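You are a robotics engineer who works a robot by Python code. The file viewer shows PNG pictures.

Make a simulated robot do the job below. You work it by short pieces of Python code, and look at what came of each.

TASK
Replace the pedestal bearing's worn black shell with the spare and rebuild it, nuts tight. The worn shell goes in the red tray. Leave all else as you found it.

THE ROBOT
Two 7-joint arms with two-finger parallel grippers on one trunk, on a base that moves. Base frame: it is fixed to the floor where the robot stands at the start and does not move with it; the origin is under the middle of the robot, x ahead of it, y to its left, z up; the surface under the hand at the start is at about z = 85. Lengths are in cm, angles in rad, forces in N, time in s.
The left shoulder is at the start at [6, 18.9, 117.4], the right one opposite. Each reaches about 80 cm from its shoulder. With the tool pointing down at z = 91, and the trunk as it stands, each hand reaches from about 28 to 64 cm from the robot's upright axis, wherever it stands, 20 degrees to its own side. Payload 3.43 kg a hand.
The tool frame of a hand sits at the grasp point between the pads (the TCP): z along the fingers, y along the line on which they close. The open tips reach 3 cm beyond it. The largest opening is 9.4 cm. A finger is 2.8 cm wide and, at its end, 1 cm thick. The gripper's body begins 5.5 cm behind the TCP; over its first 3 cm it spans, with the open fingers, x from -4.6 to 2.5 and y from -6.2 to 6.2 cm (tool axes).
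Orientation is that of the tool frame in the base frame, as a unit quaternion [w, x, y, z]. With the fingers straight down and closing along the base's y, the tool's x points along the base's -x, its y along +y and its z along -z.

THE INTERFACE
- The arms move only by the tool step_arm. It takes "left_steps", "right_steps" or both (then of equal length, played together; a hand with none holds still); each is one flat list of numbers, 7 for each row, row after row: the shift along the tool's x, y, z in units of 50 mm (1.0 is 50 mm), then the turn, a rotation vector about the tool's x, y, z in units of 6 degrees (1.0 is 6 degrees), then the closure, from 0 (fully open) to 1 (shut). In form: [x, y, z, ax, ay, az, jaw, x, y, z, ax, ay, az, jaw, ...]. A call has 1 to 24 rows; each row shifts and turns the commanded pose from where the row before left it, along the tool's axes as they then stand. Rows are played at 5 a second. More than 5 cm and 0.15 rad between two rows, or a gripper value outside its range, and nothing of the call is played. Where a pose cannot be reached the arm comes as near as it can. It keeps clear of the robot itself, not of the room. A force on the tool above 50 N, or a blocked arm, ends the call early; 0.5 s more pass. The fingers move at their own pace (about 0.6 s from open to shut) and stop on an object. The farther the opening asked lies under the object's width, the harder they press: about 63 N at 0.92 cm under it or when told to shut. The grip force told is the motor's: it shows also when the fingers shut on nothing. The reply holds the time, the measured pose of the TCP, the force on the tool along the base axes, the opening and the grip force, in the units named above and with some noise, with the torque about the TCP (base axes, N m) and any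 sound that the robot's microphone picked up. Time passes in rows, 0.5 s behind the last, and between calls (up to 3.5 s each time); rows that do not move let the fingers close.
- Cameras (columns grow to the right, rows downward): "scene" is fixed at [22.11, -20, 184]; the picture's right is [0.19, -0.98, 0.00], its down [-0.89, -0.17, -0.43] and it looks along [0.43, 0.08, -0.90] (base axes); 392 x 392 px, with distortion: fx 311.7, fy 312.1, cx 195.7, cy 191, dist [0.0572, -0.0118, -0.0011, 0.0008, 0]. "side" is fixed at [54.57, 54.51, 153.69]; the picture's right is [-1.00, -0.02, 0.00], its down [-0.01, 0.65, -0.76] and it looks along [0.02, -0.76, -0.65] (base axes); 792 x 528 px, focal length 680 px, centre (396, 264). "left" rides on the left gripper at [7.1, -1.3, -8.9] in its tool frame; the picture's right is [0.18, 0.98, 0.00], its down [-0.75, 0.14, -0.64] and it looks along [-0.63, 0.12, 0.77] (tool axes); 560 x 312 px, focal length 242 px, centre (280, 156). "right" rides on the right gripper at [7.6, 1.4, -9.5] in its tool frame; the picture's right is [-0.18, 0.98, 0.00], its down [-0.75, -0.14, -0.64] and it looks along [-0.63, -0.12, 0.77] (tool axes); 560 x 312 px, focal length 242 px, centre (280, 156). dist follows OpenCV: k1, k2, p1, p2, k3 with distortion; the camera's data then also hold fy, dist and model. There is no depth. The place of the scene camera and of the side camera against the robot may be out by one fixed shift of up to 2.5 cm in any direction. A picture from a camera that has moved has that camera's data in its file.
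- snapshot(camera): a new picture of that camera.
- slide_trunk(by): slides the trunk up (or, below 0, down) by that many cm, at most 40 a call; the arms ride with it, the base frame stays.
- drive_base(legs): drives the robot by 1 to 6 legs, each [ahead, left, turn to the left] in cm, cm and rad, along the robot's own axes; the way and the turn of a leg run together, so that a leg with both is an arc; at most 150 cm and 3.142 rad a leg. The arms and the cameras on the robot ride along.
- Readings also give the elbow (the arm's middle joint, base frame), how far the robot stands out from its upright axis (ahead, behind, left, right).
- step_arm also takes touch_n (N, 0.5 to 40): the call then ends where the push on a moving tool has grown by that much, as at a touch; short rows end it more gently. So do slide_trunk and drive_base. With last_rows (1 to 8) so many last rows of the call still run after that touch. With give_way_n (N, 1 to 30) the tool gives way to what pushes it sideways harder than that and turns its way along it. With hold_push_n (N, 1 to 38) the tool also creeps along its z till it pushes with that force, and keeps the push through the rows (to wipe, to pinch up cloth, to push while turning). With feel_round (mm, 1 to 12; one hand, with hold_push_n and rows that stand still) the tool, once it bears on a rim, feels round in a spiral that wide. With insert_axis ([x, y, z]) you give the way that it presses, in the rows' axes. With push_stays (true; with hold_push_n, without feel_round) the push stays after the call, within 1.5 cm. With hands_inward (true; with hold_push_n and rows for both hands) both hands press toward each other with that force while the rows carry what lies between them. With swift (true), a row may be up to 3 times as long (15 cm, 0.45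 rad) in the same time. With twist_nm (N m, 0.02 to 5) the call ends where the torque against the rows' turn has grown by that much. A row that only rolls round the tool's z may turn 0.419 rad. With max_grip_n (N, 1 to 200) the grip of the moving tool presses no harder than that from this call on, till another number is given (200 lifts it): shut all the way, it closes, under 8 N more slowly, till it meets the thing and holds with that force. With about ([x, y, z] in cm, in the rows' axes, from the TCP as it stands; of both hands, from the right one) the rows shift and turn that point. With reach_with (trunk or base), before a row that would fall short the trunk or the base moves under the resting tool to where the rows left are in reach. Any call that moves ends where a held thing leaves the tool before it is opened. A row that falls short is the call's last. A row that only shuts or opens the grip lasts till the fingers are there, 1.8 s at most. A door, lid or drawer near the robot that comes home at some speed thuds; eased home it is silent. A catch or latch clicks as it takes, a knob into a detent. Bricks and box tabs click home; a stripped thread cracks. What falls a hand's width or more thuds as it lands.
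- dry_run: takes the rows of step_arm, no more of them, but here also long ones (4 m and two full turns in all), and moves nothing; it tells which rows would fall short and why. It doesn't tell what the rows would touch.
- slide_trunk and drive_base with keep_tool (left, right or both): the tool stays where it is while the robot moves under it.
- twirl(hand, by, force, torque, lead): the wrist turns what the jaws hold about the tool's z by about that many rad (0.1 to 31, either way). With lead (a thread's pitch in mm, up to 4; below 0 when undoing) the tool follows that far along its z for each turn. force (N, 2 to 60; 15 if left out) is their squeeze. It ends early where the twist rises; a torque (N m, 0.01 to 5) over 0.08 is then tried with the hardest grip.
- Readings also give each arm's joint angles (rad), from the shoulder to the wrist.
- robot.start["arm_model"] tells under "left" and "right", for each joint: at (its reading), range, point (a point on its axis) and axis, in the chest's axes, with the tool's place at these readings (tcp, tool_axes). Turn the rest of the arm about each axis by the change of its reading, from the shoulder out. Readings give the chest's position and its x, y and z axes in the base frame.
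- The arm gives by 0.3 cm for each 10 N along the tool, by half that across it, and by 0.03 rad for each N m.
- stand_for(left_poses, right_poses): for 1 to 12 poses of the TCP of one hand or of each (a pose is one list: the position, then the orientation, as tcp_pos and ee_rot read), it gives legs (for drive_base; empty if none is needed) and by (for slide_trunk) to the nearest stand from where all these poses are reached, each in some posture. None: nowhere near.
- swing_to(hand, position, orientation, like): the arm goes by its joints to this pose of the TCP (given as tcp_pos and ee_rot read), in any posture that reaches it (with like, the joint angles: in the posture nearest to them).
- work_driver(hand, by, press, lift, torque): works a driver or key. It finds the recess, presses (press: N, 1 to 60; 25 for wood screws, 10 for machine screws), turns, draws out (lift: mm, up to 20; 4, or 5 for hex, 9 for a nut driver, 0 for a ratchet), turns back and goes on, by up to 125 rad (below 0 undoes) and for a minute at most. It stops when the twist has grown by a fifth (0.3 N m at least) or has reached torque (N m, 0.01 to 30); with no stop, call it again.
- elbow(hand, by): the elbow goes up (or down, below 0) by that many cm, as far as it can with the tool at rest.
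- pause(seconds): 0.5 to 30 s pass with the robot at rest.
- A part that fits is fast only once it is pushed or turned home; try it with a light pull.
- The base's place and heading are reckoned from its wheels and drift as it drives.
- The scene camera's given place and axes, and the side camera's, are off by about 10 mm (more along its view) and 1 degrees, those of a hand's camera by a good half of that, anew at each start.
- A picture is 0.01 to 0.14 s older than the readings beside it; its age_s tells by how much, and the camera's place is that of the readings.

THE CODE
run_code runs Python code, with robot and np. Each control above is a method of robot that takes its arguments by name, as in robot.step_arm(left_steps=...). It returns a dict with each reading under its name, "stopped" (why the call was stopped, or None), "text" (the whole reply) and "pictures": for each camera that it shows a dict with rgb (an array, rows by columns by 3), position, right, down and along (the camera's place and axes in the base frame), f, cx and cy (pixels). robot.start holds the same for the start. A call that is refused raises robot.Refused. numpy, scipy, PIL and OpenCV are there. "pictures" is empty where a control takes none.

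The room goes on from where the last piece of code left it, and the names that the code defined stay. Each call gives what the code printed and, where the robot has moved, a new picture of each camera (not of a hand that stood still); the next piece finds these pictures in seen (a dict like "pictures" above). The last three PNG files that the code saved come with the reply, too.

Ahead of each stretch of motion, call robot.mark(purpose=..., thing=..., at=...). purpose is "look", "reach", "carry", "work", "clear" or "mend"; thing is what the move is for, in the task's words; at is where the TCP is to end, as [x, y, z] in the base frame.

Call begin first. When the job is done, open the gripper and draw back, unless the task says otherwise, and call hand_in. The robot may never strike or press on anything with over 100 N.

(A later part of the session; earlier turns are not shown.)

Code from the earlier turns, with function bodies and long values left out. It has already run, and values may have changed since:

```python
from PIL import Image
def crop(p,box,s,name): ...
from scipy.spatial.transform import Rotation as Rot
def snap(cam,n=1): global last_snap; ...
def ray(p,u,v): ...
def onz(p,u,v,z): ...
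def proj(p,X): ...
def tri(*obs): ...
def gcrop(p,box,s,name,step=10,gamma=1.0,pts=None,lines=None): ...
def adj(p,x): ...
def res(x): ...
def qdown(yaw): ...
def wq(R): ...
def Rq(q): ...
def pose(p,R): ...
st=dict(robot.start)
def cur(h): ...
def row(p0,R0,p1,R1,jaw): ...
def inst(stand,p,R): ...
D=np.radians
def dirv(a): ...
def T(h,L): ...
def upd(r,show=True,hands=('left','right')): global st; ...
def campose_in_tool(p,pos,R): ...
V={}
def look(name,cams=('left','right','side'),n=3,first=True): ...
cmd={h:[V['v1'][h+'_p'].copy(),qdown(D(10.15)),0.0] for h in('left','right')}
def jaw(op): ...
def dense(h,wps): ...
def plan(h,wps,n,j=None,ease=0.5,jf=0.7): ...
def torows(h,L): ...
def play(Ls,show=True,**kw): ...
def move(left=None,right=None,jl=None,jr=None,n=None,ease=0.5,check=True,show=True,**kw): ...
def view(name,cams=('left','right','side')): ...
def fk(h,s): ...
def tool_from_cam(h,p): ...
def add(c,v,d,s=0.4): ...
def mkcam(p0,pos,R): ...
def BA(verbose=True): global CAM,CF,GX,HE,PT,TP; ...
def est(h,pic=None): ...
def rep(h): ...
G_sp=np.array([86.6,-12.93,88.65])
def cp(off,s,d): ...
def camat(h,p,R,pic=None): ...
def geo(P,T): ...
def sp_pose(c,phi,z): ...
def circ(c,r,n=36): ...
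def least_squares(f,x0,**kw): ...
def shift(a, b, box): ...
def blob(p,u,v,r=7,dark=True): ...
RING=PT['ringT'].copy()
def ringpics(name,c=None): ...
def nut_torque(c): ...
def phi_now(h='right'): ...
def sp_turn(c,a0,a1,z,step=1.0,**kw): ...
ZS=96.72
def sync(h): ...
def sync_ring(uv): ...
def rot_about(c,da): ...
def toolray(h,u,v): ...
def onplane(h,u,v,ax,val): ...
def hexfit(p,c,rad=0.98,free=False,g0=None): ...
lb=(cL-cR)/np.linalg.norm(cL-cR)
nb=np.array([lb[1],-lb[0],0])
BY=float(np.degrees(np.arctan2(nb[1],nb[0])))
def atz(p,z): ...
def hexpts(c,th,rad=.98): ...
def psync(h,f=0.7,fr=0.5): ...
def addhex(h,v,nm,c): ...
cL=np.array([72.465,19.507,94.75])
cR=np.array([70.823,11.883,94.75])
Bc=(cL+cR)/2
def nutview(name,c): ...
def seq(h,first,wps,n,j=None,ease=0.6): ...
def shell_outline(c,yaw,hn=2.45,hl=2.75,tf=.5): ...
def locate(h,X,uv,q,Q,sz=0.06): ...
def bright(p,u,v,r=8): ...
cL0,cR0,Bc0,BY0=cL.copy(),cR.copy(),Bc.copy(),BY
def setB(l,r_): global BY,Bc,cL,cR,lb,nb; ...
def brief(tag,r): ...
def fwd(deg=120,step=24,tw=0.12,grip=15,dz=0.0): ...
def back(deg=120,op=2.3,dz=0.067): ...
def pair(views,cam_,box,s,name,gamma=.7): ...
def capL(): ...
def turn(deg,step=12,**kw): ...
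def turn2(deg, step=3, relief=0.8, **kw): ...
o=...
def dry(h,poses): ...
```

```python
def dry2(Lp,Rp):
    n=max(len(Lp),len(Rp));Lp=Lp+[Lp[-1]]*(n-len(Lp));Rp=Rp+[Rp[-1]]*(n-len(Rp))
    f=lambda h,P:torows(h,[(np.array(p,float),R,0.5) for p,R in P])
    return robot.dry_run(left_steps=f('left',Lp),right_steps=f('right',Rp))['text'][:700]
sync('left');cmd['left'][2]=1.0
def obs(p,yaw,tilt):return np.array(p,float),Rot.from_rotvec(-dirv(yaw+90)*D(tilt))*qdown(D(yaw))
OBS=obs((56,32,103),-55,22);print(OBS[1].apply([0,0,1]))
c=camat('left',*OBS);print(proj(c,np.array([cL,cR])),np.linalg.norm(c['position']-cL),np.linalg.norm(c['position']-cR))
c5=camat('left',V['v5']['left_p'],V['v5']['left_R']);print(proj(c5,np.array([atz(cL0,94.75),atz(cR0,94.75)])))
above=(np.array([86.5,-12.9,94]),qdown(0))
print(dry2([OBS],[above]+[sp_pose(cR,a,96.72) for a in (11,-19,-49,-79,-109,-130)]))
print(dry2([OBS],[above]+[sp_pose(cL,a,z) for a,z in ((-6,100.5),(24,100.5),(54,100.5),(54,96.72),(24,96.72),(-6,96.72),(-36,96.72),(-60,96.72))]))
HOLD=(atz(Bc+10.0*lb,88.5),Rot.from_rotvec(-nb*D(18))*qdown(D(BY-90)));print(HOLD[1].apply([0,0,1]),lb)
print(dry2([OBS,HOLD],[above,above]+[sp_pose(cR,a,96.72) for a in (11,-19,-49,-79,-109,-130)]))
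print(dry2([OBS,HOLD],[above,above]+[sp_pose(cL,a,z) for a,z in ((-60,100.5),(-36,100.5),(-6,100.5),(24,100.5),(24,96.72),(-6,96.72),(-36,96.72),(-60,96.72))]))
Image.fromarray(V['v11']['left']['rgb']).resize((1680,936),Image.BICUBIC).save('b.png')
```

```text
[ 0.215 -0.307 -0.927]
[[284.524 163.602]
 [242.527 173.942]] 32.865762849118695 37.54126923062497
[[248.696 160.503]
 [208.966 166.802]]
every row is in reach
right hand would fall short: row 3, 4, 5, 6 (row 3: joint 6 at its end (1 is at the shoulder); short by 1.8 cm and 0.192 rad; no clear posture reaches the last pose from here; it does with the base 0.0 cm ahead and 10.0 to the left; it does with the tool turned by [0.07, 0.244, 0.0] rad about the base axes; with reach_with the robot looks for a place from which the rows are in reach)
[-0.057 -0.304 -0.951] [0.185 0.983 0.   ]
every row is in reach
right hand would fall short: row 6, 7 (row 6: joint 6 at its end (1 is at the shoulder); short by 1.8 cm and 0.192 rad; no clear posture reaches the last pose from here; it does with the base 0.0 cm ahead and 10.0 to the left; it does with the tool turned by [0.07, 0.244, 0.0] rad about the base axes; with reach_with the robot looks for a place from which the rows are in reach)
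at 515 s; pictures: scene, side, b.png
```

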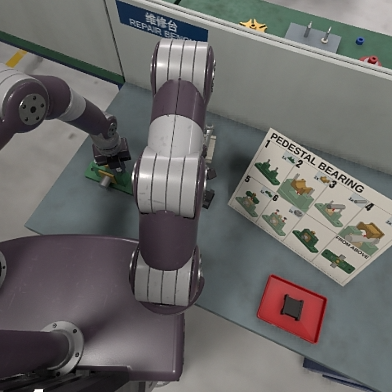

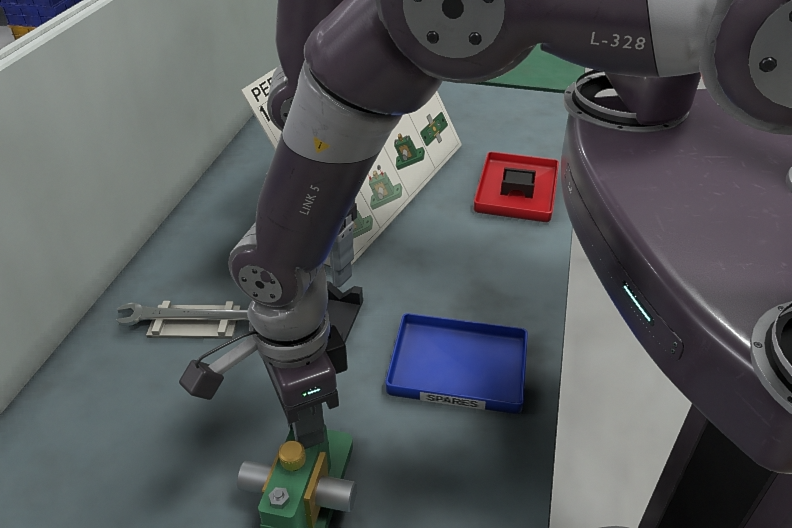

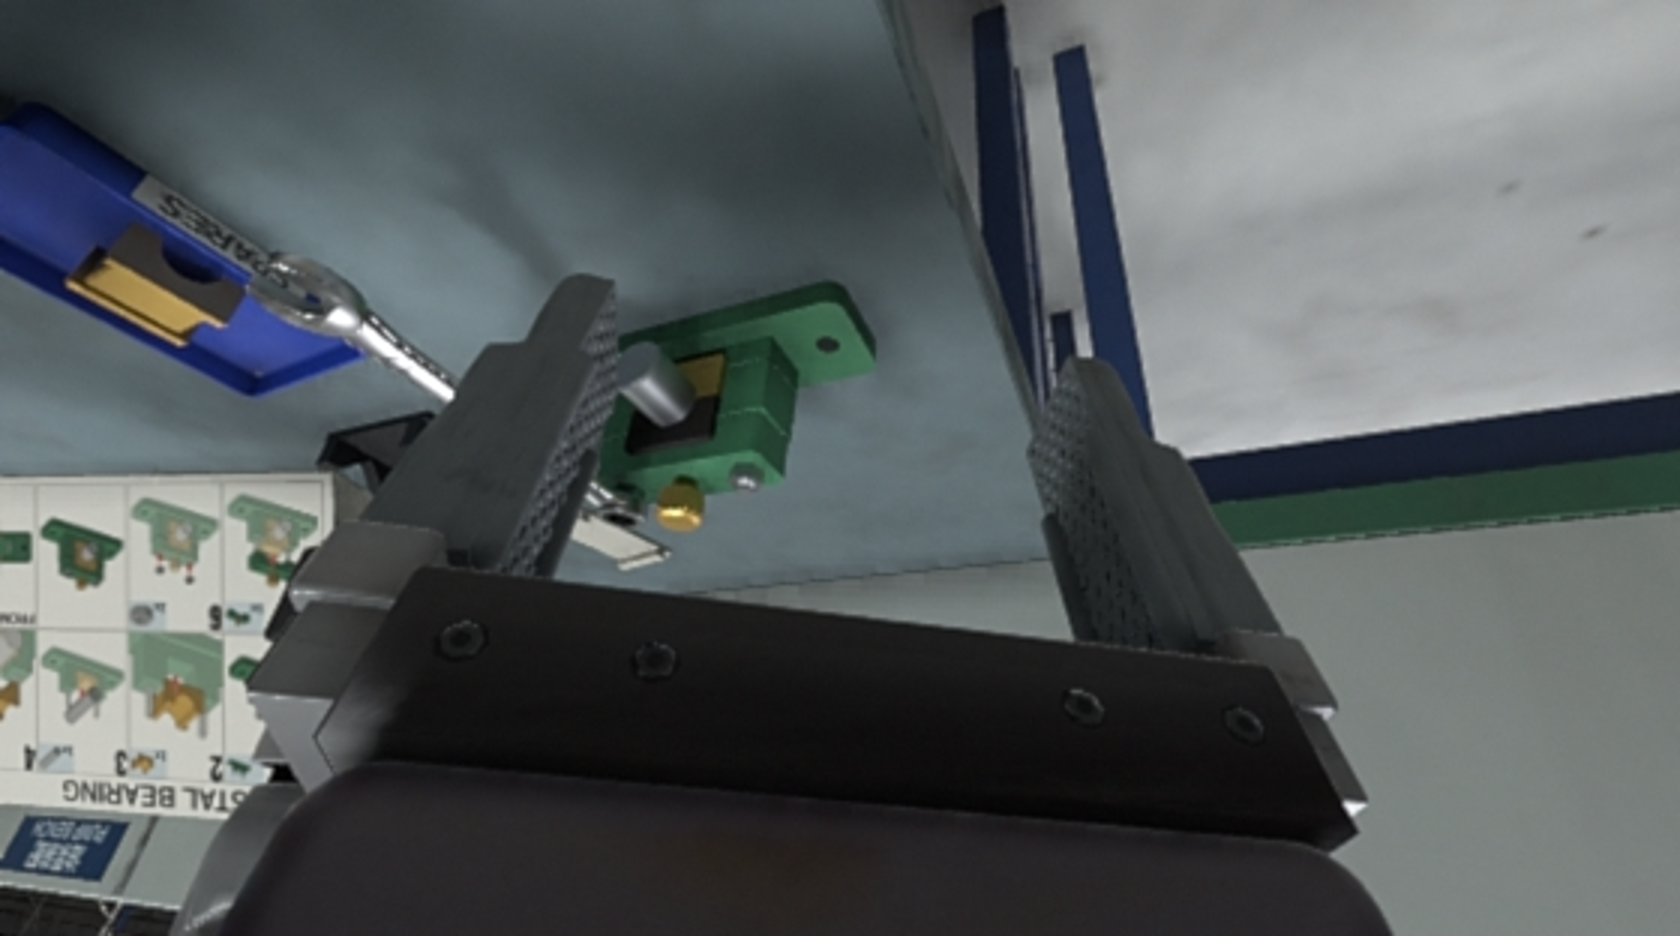

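```python
psync('right',1.0,1.0)
robot.mark(purpose='reach',thing='spanner',at=[86.6,-12.87,88.65])
p0,R0=cmd['left'][:2];j=jaw(2.4);n=23
L=seq('left',[(p0,R0,j)],[(atz(p0,99.3),R0),(p0+[-0.6,0.6,4.0],qdown(D(-140))),(np.array([62,20,103.]),qdown(D(-100))),OBS],n,ease=0.5)
L=[(p,R,j if i<8 else j+(jaw(8.8)-j)*min(1,(i-7)/10)) for i,(p,R,_) in enumerate(L)]
Rr=plan('right',[((80,-12.3,97.5),qdown(D(18))),((86.5,-12.87,91.5),qdown(0))],n+1,j=jaw(3.6))
print(robot.dry_run(left_steps=torows('left',L),right_steps=torows('right',Rr))['text'][:300])
print([tuple(np.round([(p-Bc)@lb,(p-Bc)@nb,p[2],jj],2)) for p,R,jj in L[:10]])
rows=np.array(torows('left',L)).reshape(-1,7);print(np.linalg.norm(rows[:,3:6],axis=1).max()*D(6))
r=play({'left':L,'right':Rr})
o=view('w9');q,Q=rep('right');rep('left')
cam=camat('right',q,Q,o['right'])
gcrop(o['right'],(180,0,400,200),5,'a.png',gamma=0.8,lines=[proj(cam,np.array([[x,-12.85,86.9] for x in np.linspace(78,95,8)]))])
gcrop(o['side'],(230,408,370,528),8,'c.png',gamma=0.8)
sc=dict(CF['side'],rgb=o['side']['rgb']);print(hexfit(sc,cL,free=True),hexfit(sc,cR,free=True),capL())
```

```text
every row is in reach
[(np.float64(-3.94), np.float64(-0.03), np.float64(97.25), np.float64(0.74)), (np.float64(-3.94), np.float64(-0.03), np.float64(98.66), np.float64(0.74)), (np.float64(-3.94), np.float64(-0.03), np.float64(99.53), np.float64(0.74)), (np.float64(-3.9), np.float64(-0.11), np.float64(100.1), np.float64(0.74)), (np.float64(-3.79), np.float64(-0.27), np.float64(100.6), np.float64(0.74)), (np.float64(-3.61), np.float64(-0.53), np.float64(101.02), np.float64(0.74)), (np.float64(-3.37), np.float64(-0.85), np.float64(101.37), np.float64(0.74)), (np.float64(-2.88), np.float64(-1.34), np.float64(101.72), np.float64(0.74)), (np.float64(-2.09), np.float64(-2.04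), np.float64(102.09), np.float64(0.68)), (np.float64(-0.99), np.float64(-2.96), np.float64(102.43), np.float64(0.61))]
0.12254920894035386
t 521.1 stopped: None
  left [ 56.39  32.1  102.76] yaw -56.1 z [ 0.204 -0.314] F [0.5, 0.9, 0.9] T [0.0, -0.01, 0.02] open 8.79 grip 0.0
  right [ 86.73 -12.99  91.41] yaw 0.0 z [0.    0.006] F [0.8, 0.2, 0.4] T [0.01, -0.01, 0.04] open 3.67 grip 0.0
  > left joints allow a turn about the tool's z of: [0.873, -6.109]
  > right joints allow a turn about the tool's z of: [2.967, -2.967]
   meas-cmd left [ 0.39  0.1  -0.24] [-0.003  0.004 -0.021]
   meas-cmd right [ 0.23 -0.12 -0.09] [ 0.006 -0.     0.   ]
  est right [ 86.719 -12.887  91.447] est-cmd [ 0.219 -0.017 -0.053] [ 0.005 -0.002  0.   ]
  est left [ 56.424  32.144 102.79 ] est-cmd [ 0.424  0.144 -0.21 ] [-0.002  0.004 -0.02 ]
(np.float64(-4.7), array([68.388, 19.401, 94.75 ]), np.float64(56.7)) (np.float64(-16.7), array([66.925, 11.735, 94.75 ]), np.float64(43.6)) [-0.491  0.757  0.942]
at 521 s; pictures: scene, right, left, side, a.png, c.png
```

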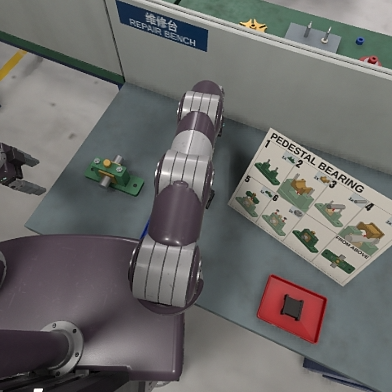

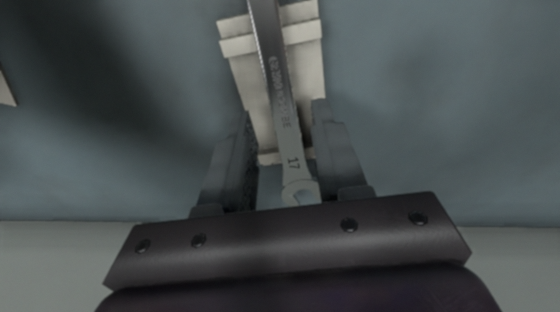

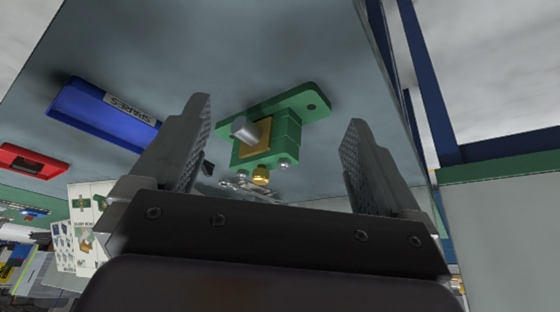

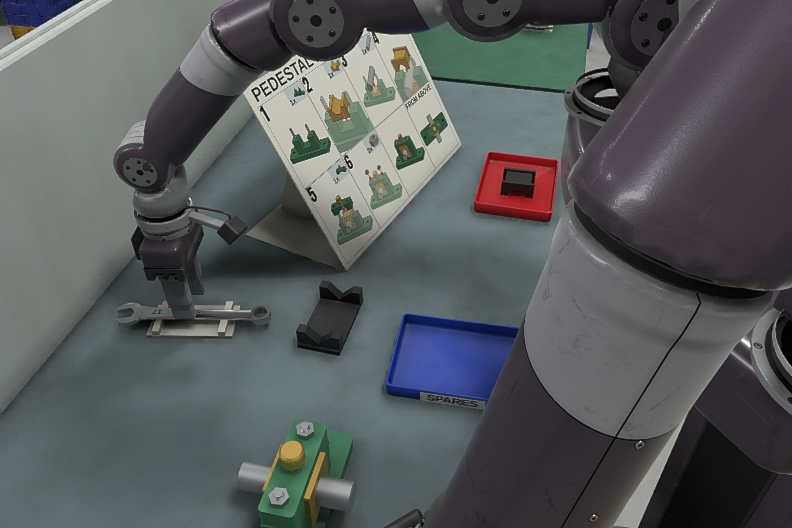

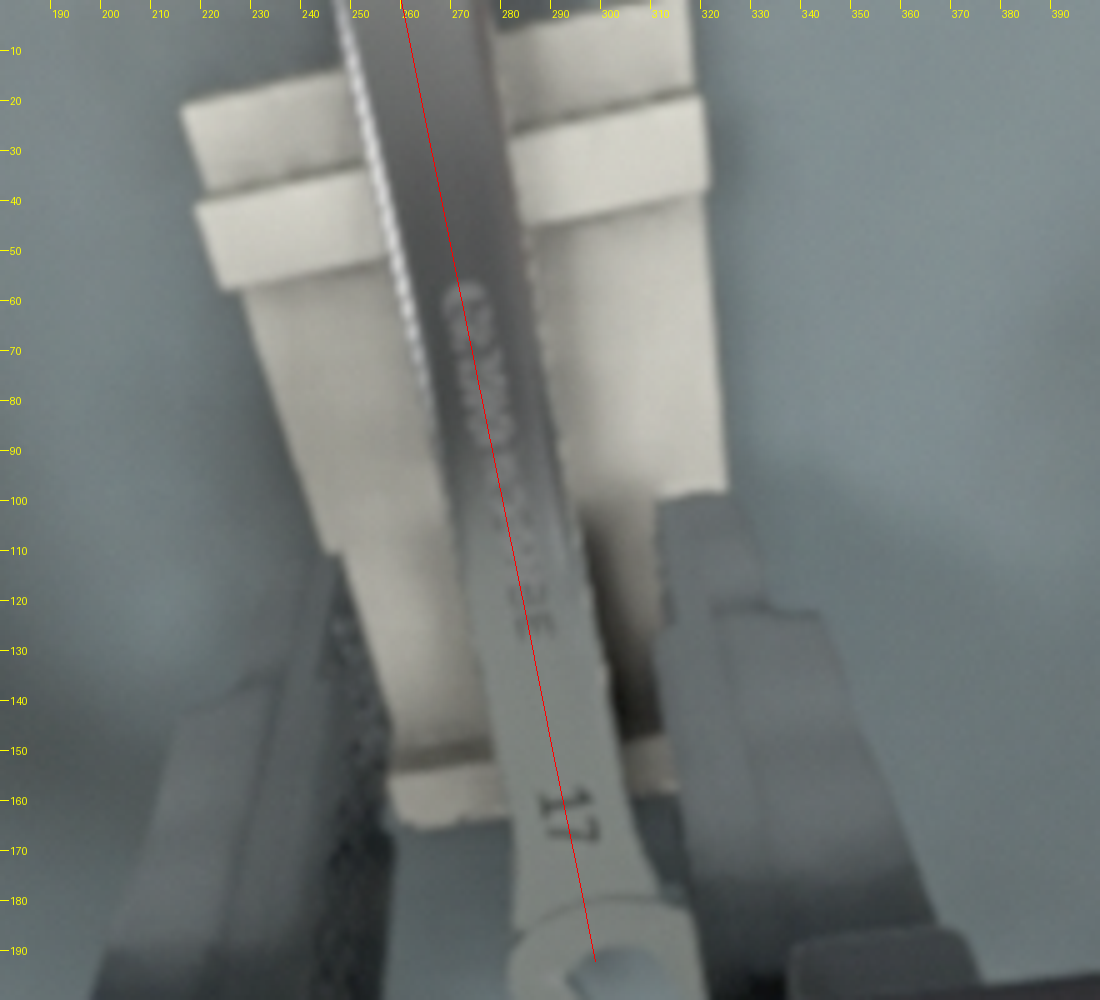

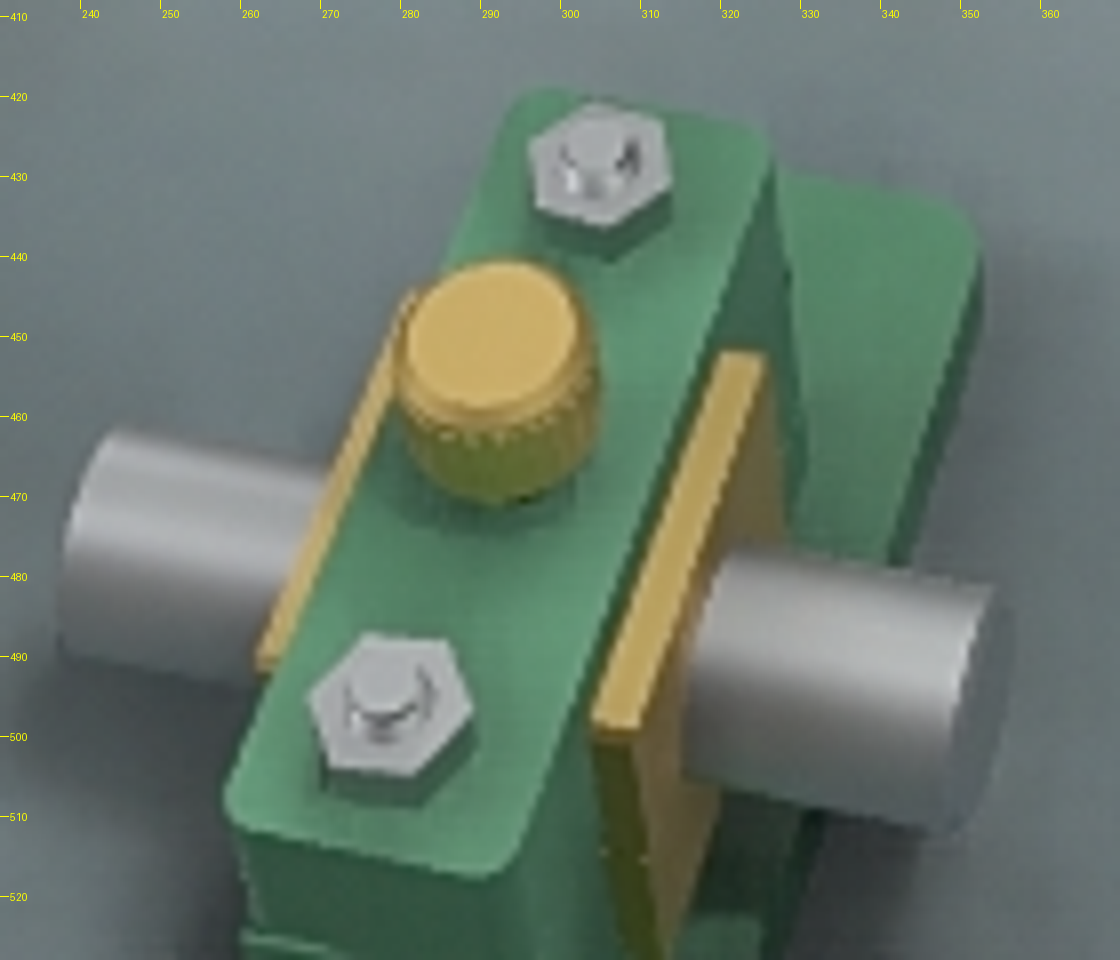

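```python
setB((68.385,19.39,0),(66.935,11.735,0))
print('ring now vs first pick',shift(V['v4']['side'],V['w9']['side'],(244,302,276,330)))
psync('right',0.8,0.7)
r=move(right=[(np.array([86.6,-12.85,88.68]),qdown(0))],n=5,touch_n=8)
if not r['stopped']:
    r=play({'right':[(cmd['right'][0],cmd['right'][1],1.0)]},max_grip_n=200)
o=view('w10');q,Q=rep('right')
print('ring shift vs first pick',shift(V['v4']['side'],o['side'],(244,302,276,330)),'hand',shift(V['v4']['side'],o['side'],(135,225,205,300)))
print('in hand cam',shift(V['v4']['right'],o['right'],(255,20,300,110)),shift(V['v4']['right'],o['right'],(275,160,305,200)))
gcrop(o['side'],(110,260,290,350),7,'a.png',gamma=0.8,lines=[proj(CF['side'],circ(q+Q.apply(RING),1.38))])
Image.fromarray(np.hstack([V['v4']['right']['rgb'][:230,180:400],o['right']['rgb'][:230,180:400]])).resize((1760,920),Image.BICUBIC).save('b.png')
```

```text
bearing [67.66  15.562 94.75 ] -10.725817010579851 7.791118340777531
ring now vs first pick [0.707 0.823 0.986]
t 522.8 stopped: None
  right [ 86.38 -12.89  88.76] yaw 0.0 z [ 0.002 -0.006] F [-0.3, 0.0, -0.3] T [-0.01, -0.01, 0.02] open 3.67 grip 0.1
  > right joints allow a turn about the tool's z of: [2.967, -2.967]
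   meas-cmd right [-0.22 -0.04  0.08] [-0.006 -0.002 -0.   ]
t 523.3 stopped: None
  right [ 86.4  -12.88  88.75] yaw 0.0 z [ 0.    -0.006] F [-0.2, -0.5, 0.6] T [0.01, -0.01, 0.02] open 1.67 grip 62.7
  > right joints allow a turn about the tool's z of: [2.967, -2.967]
   meas-cmd right [-0.2  -0.03  0.07] [-0.006  0.    -0.   ]
  est right [ 86.421 -12.779  88.661] est-cmd [-0.179  0.071 -0.019] [-0.005 -0.    -0.   ]
ring shift vs first pick [0.81  1.053 0.98 ] hand [2.27  1.108 0.981]
in hand cam [1.2   5.727 0.979] [0.012 1.297 0.991]
at 523 s; pictures: scene, right, side, a.png, b.png
```

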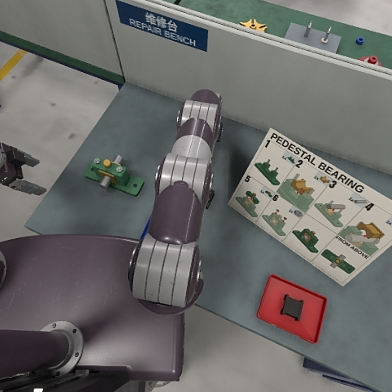

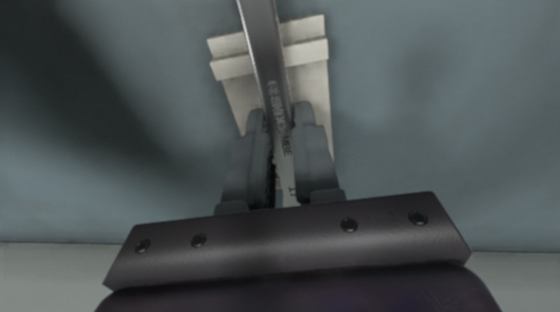

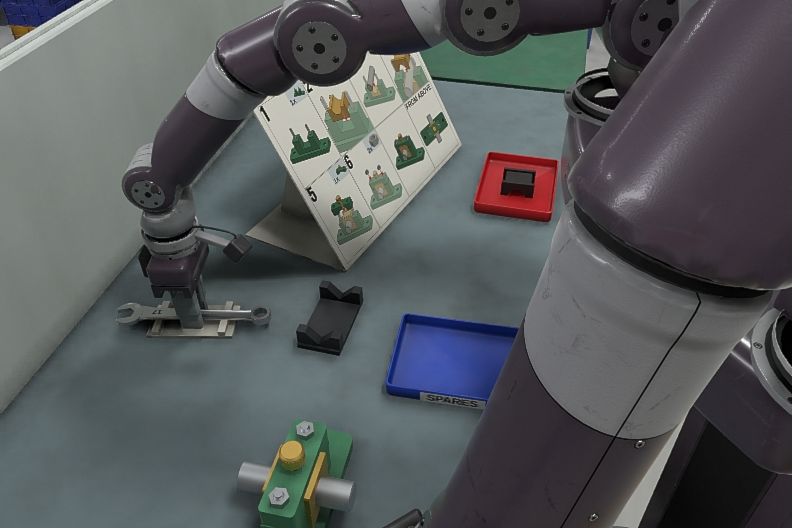

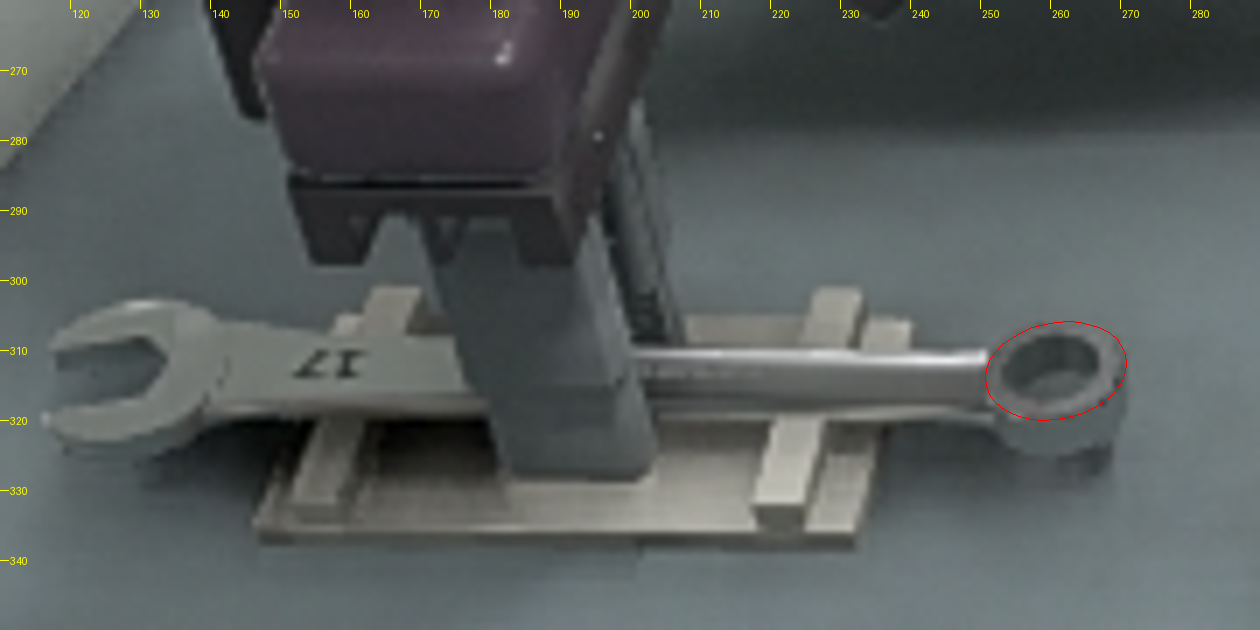

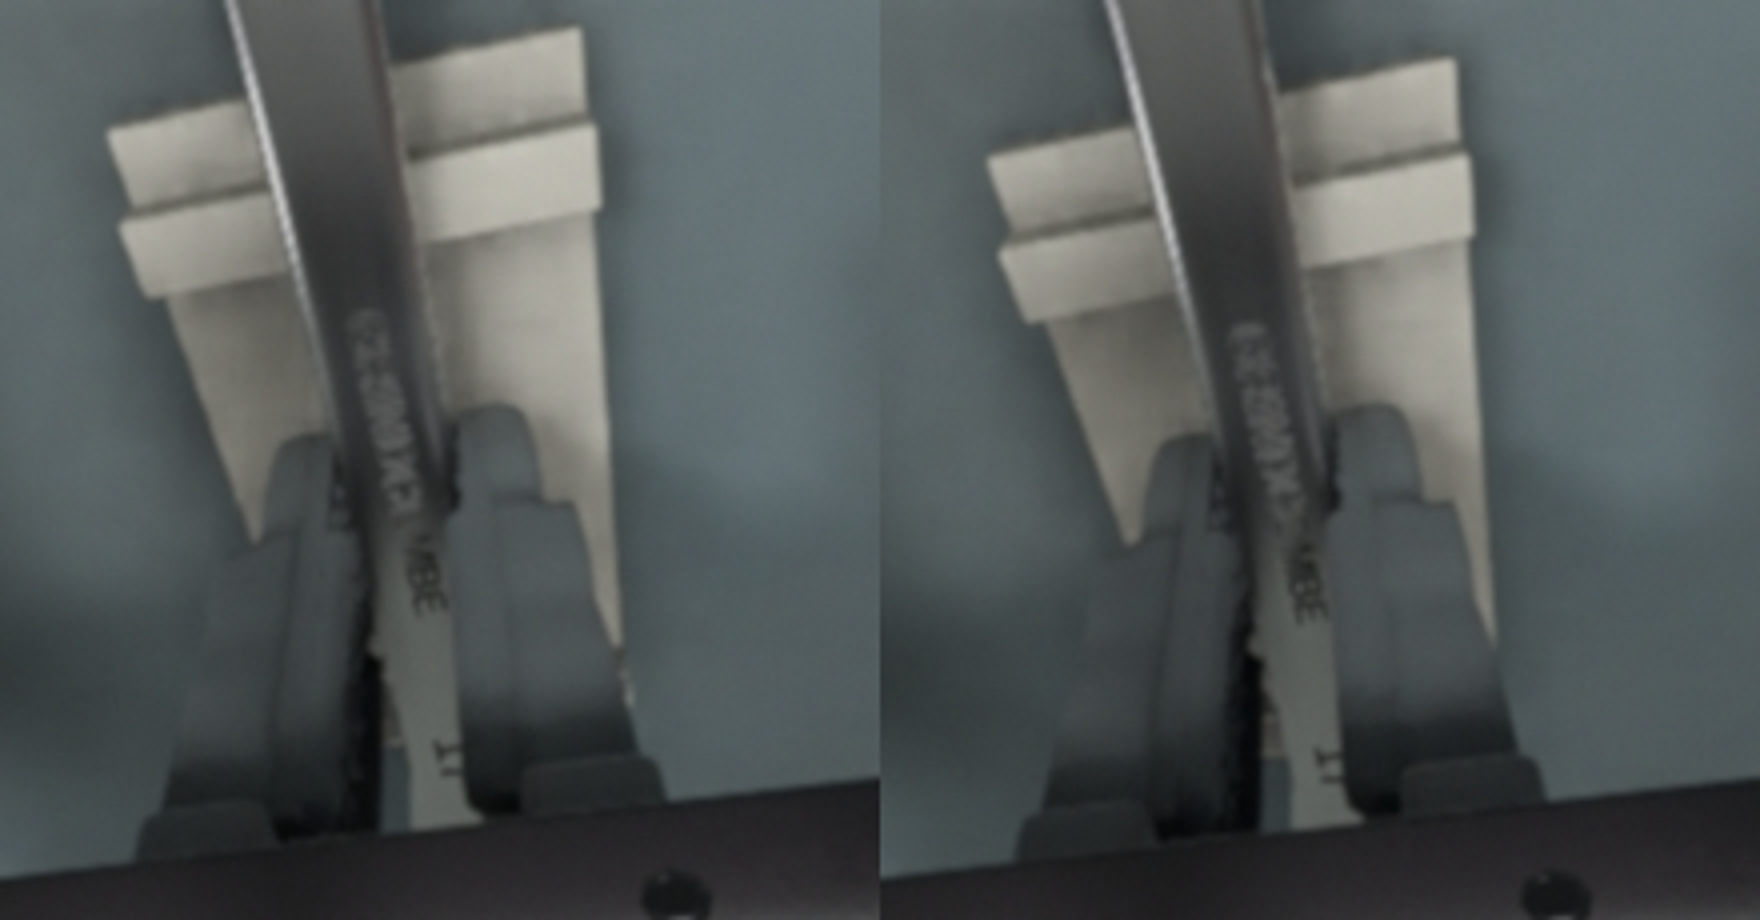

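```python
RING_OLD=RING.copy();RING=np.array([9.24,-0.02,1.68]);G_sp2=est('right')
psync('right',0.5,0.5)
pH,RH=sp_pose(cR,13.3,98.2)
robot.mark(purpose='carry',thing='spanner to the right nut',at=[float(x) for x in sp_pose(cR,13.3,ZS)[0]])
r=move(right=[(cmd['right'][0]+[-0.1,0.1,3.5],qdown(0)),((81.5,0,98.5),qdown(D(7))),(pH+[0.3,-1.2,1.0],RH),(pH,RH)],n=16,ease=0.7)
o=ringpics('w11',cR)
gcrop(o['left'],(200,130,310,200),10,'b.png',gamma=0.8)
```

```text
t 527.7 stopped: None
  right [75.95 13.86 98.05] yaw 13.2 z [-0.004 -0.004] F [-0.1, 0.1, -0.6] T [-0.03, -0.01, 0.0] open 1.67 grip 63.1
  > right joints allow a turn about the tool's z of: [2.618, -3.316]
   meas-cmd right [ 0.027 -0.02  -0.15 ] [-0.004  0.004 -0.002]
ring est [66.96  11.683 96.451]
at 528 s; pictures: scene, right, side, c.png, b.png
```

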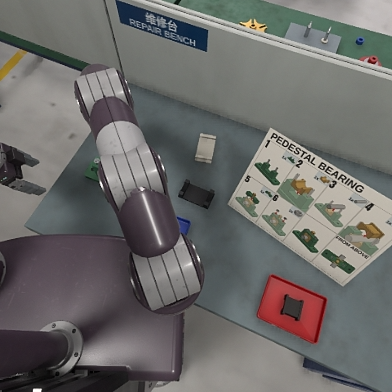

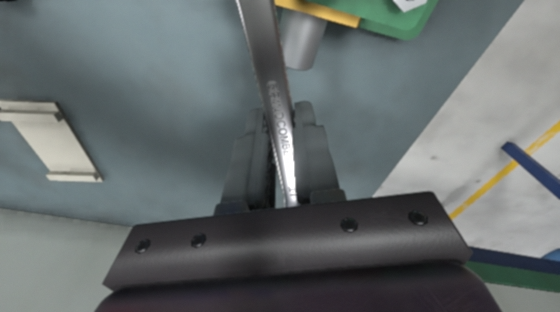

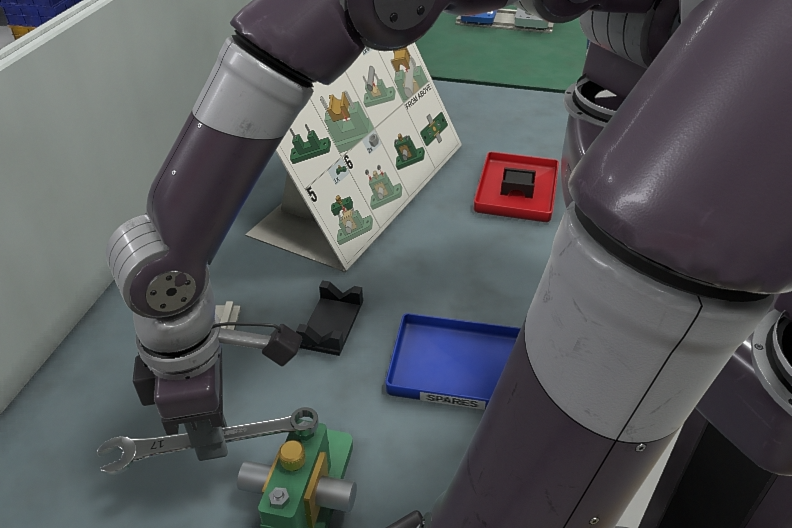

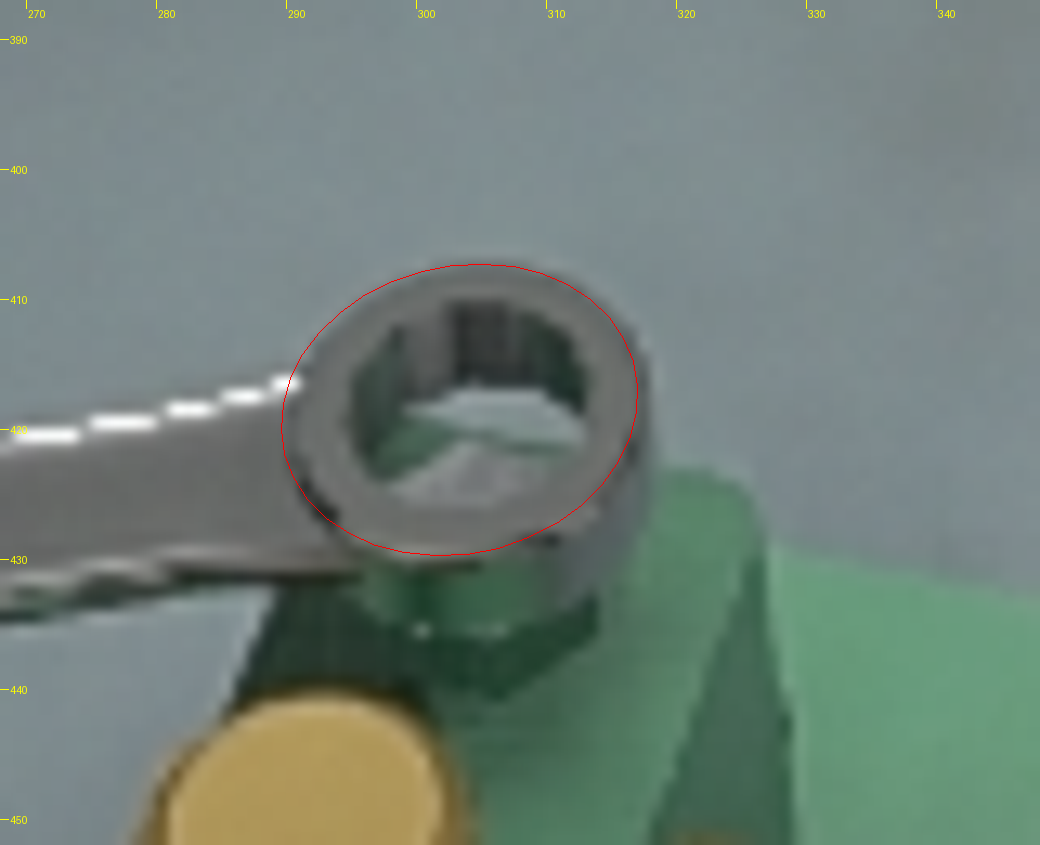

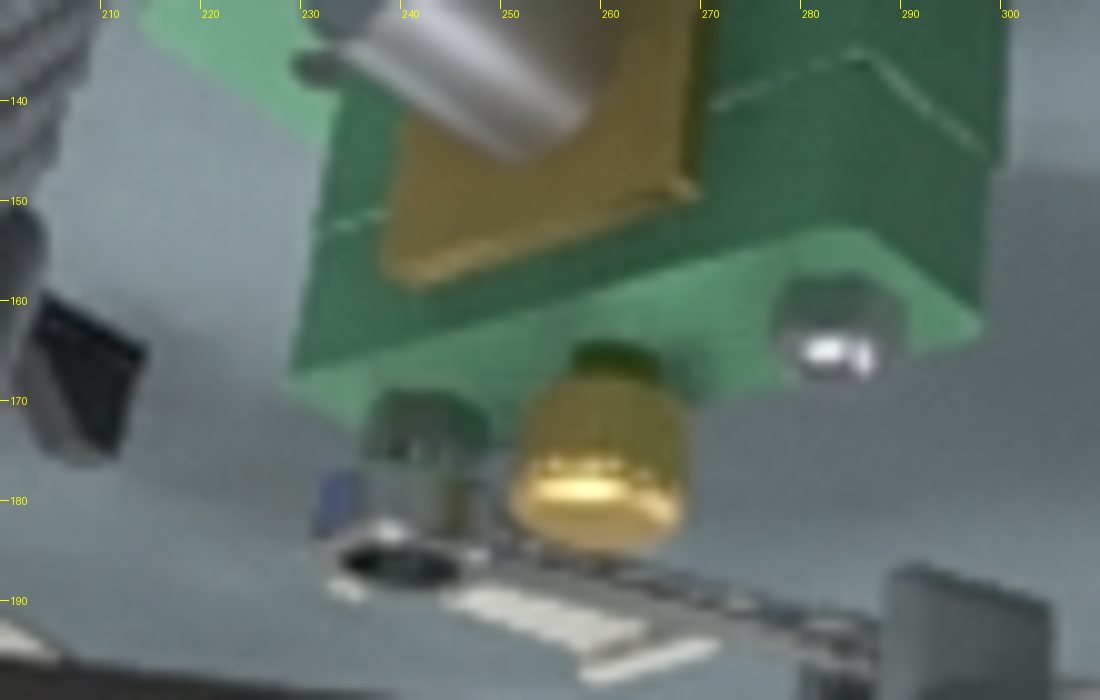

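```python
sync_ring((304.07,418.05))
r=move(right=[sp_pose(cR,13.3,97.6)],n=3,touch_n=3)
o=ringpics('w12',cR)
gcrop(o['left'],(200,130,310,200),10,'b.png',gamma=0.8)
```

```text
ring seen [66.875 11.689 96.451]
t 528.6 stopped: None
  right [75.85 13.78 97.85] yaw 13.2 z [0.002 0.004] F [0.3, -0.3, -1.3] T [-0.04, 0.04, 0.0] open 1.67 grip 63.1
  > right joints allow a turn about the tool's z of: [2.618, -3.316]
   meas-cmd right [-0.073 -0.1    0.25 ] [ 0.004 -0.002 -0.002]
ring est [66.922 11.748 96.06 ]
at 529 s; pictures: scene, right, side, c.png, b.png
```

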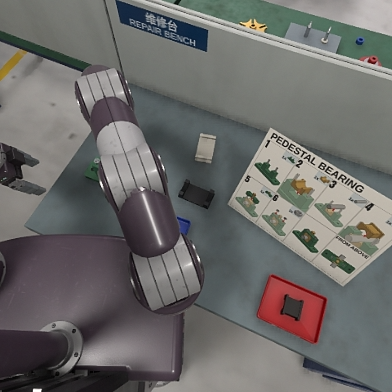

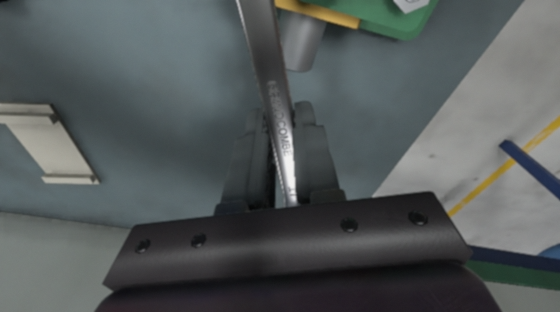

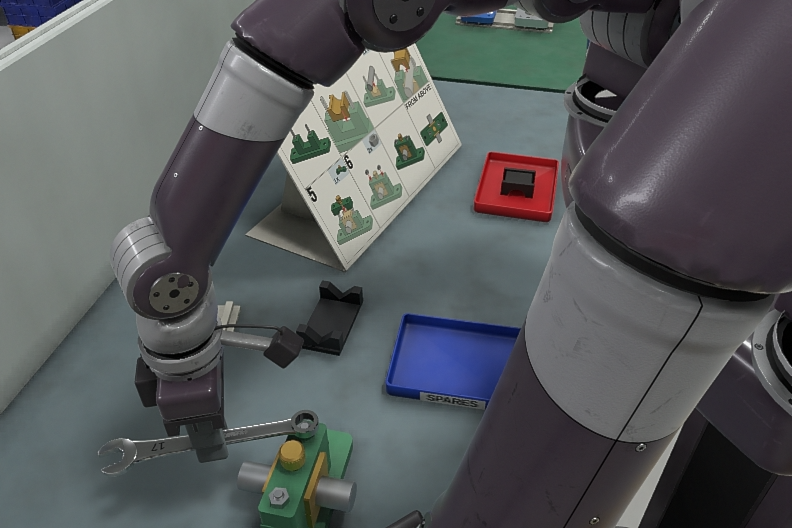

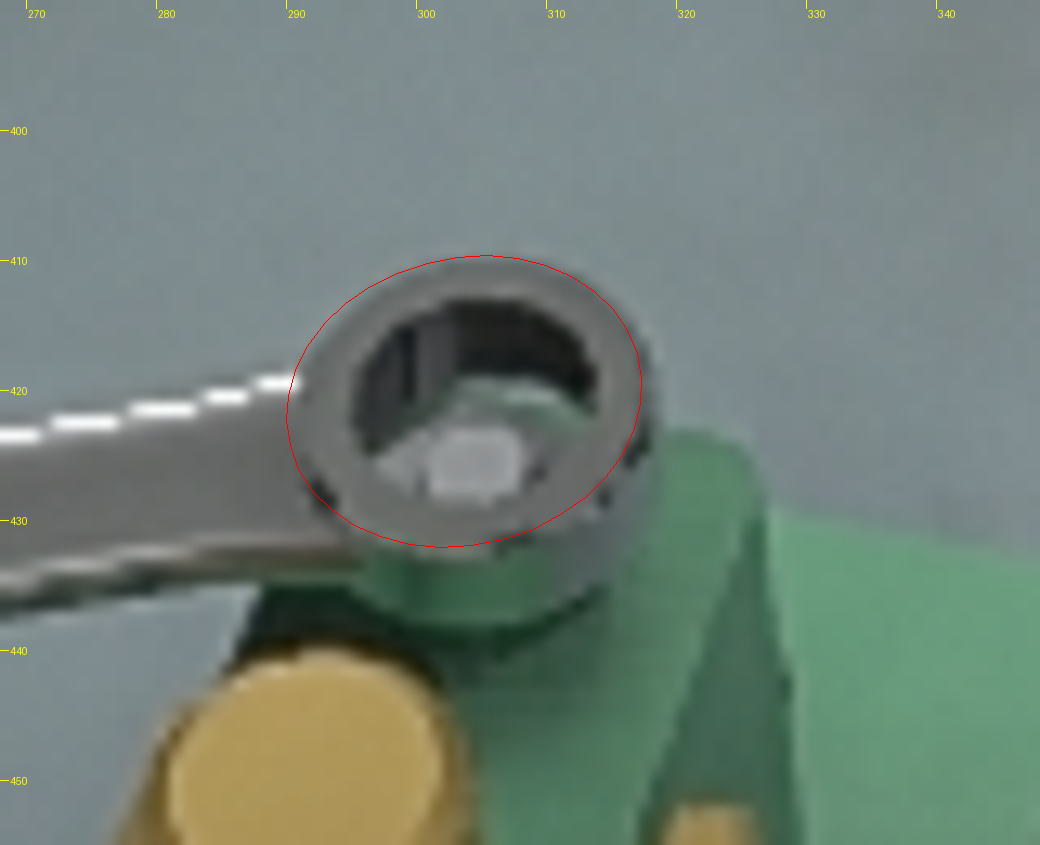

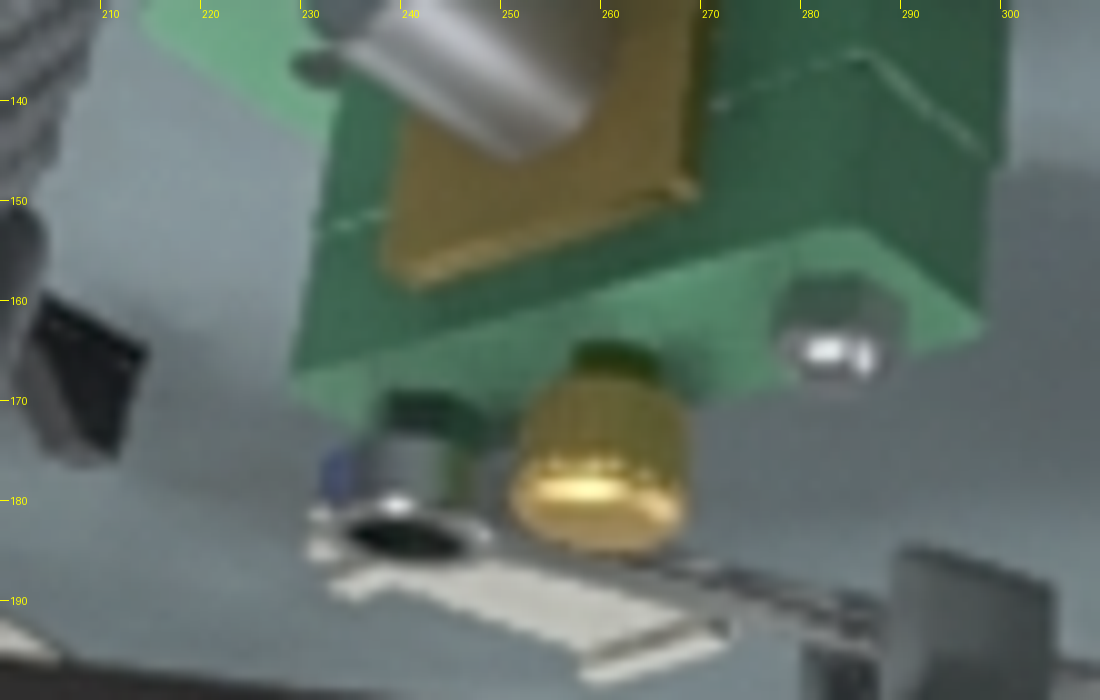

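```python
cmd['right'][0]=cmd['right'][0]+[-0.08,0,0.1]
r=move(right=[sp_pose(cR,13.3,97.5),sp_pose(cR,13.3,96.72)],n=6,ease=0.2,touch_n=3)
o=ringpics('w13',cR)
gcrop(o['left'],(200,130,310,200),10,'b.png',gamma=0.8)
```

```text
t 530.0 stopped: stopped in row 4 (right hand): the force on the tool changed by as much as was asked; the commanded pose now lies on the row's line, as far along as the tool got
  right [75.81 13.87 97.51] yaw 13.2 z [-0.004  0.004] F [-0.9, -0.4, -1.5] T [-0.01, 0.09, -0.03] open 1.67 grip 63.0
  > right joints allow a turn about the tool's z of: [2.618, -3.316]
  > stopped in row 4 (right hand): the force on the tool changed by as much as was asked; the commanded pose now lies on the row's line, as far along as the tool got
   meas-cmd right [-0.113 -0.01   0.79 ] [ 0.004  0.004 -0.002]
ring est [67.005 11.723 95.784]
at 530 s; pictures: scene, right, side, c.png, b.png
```

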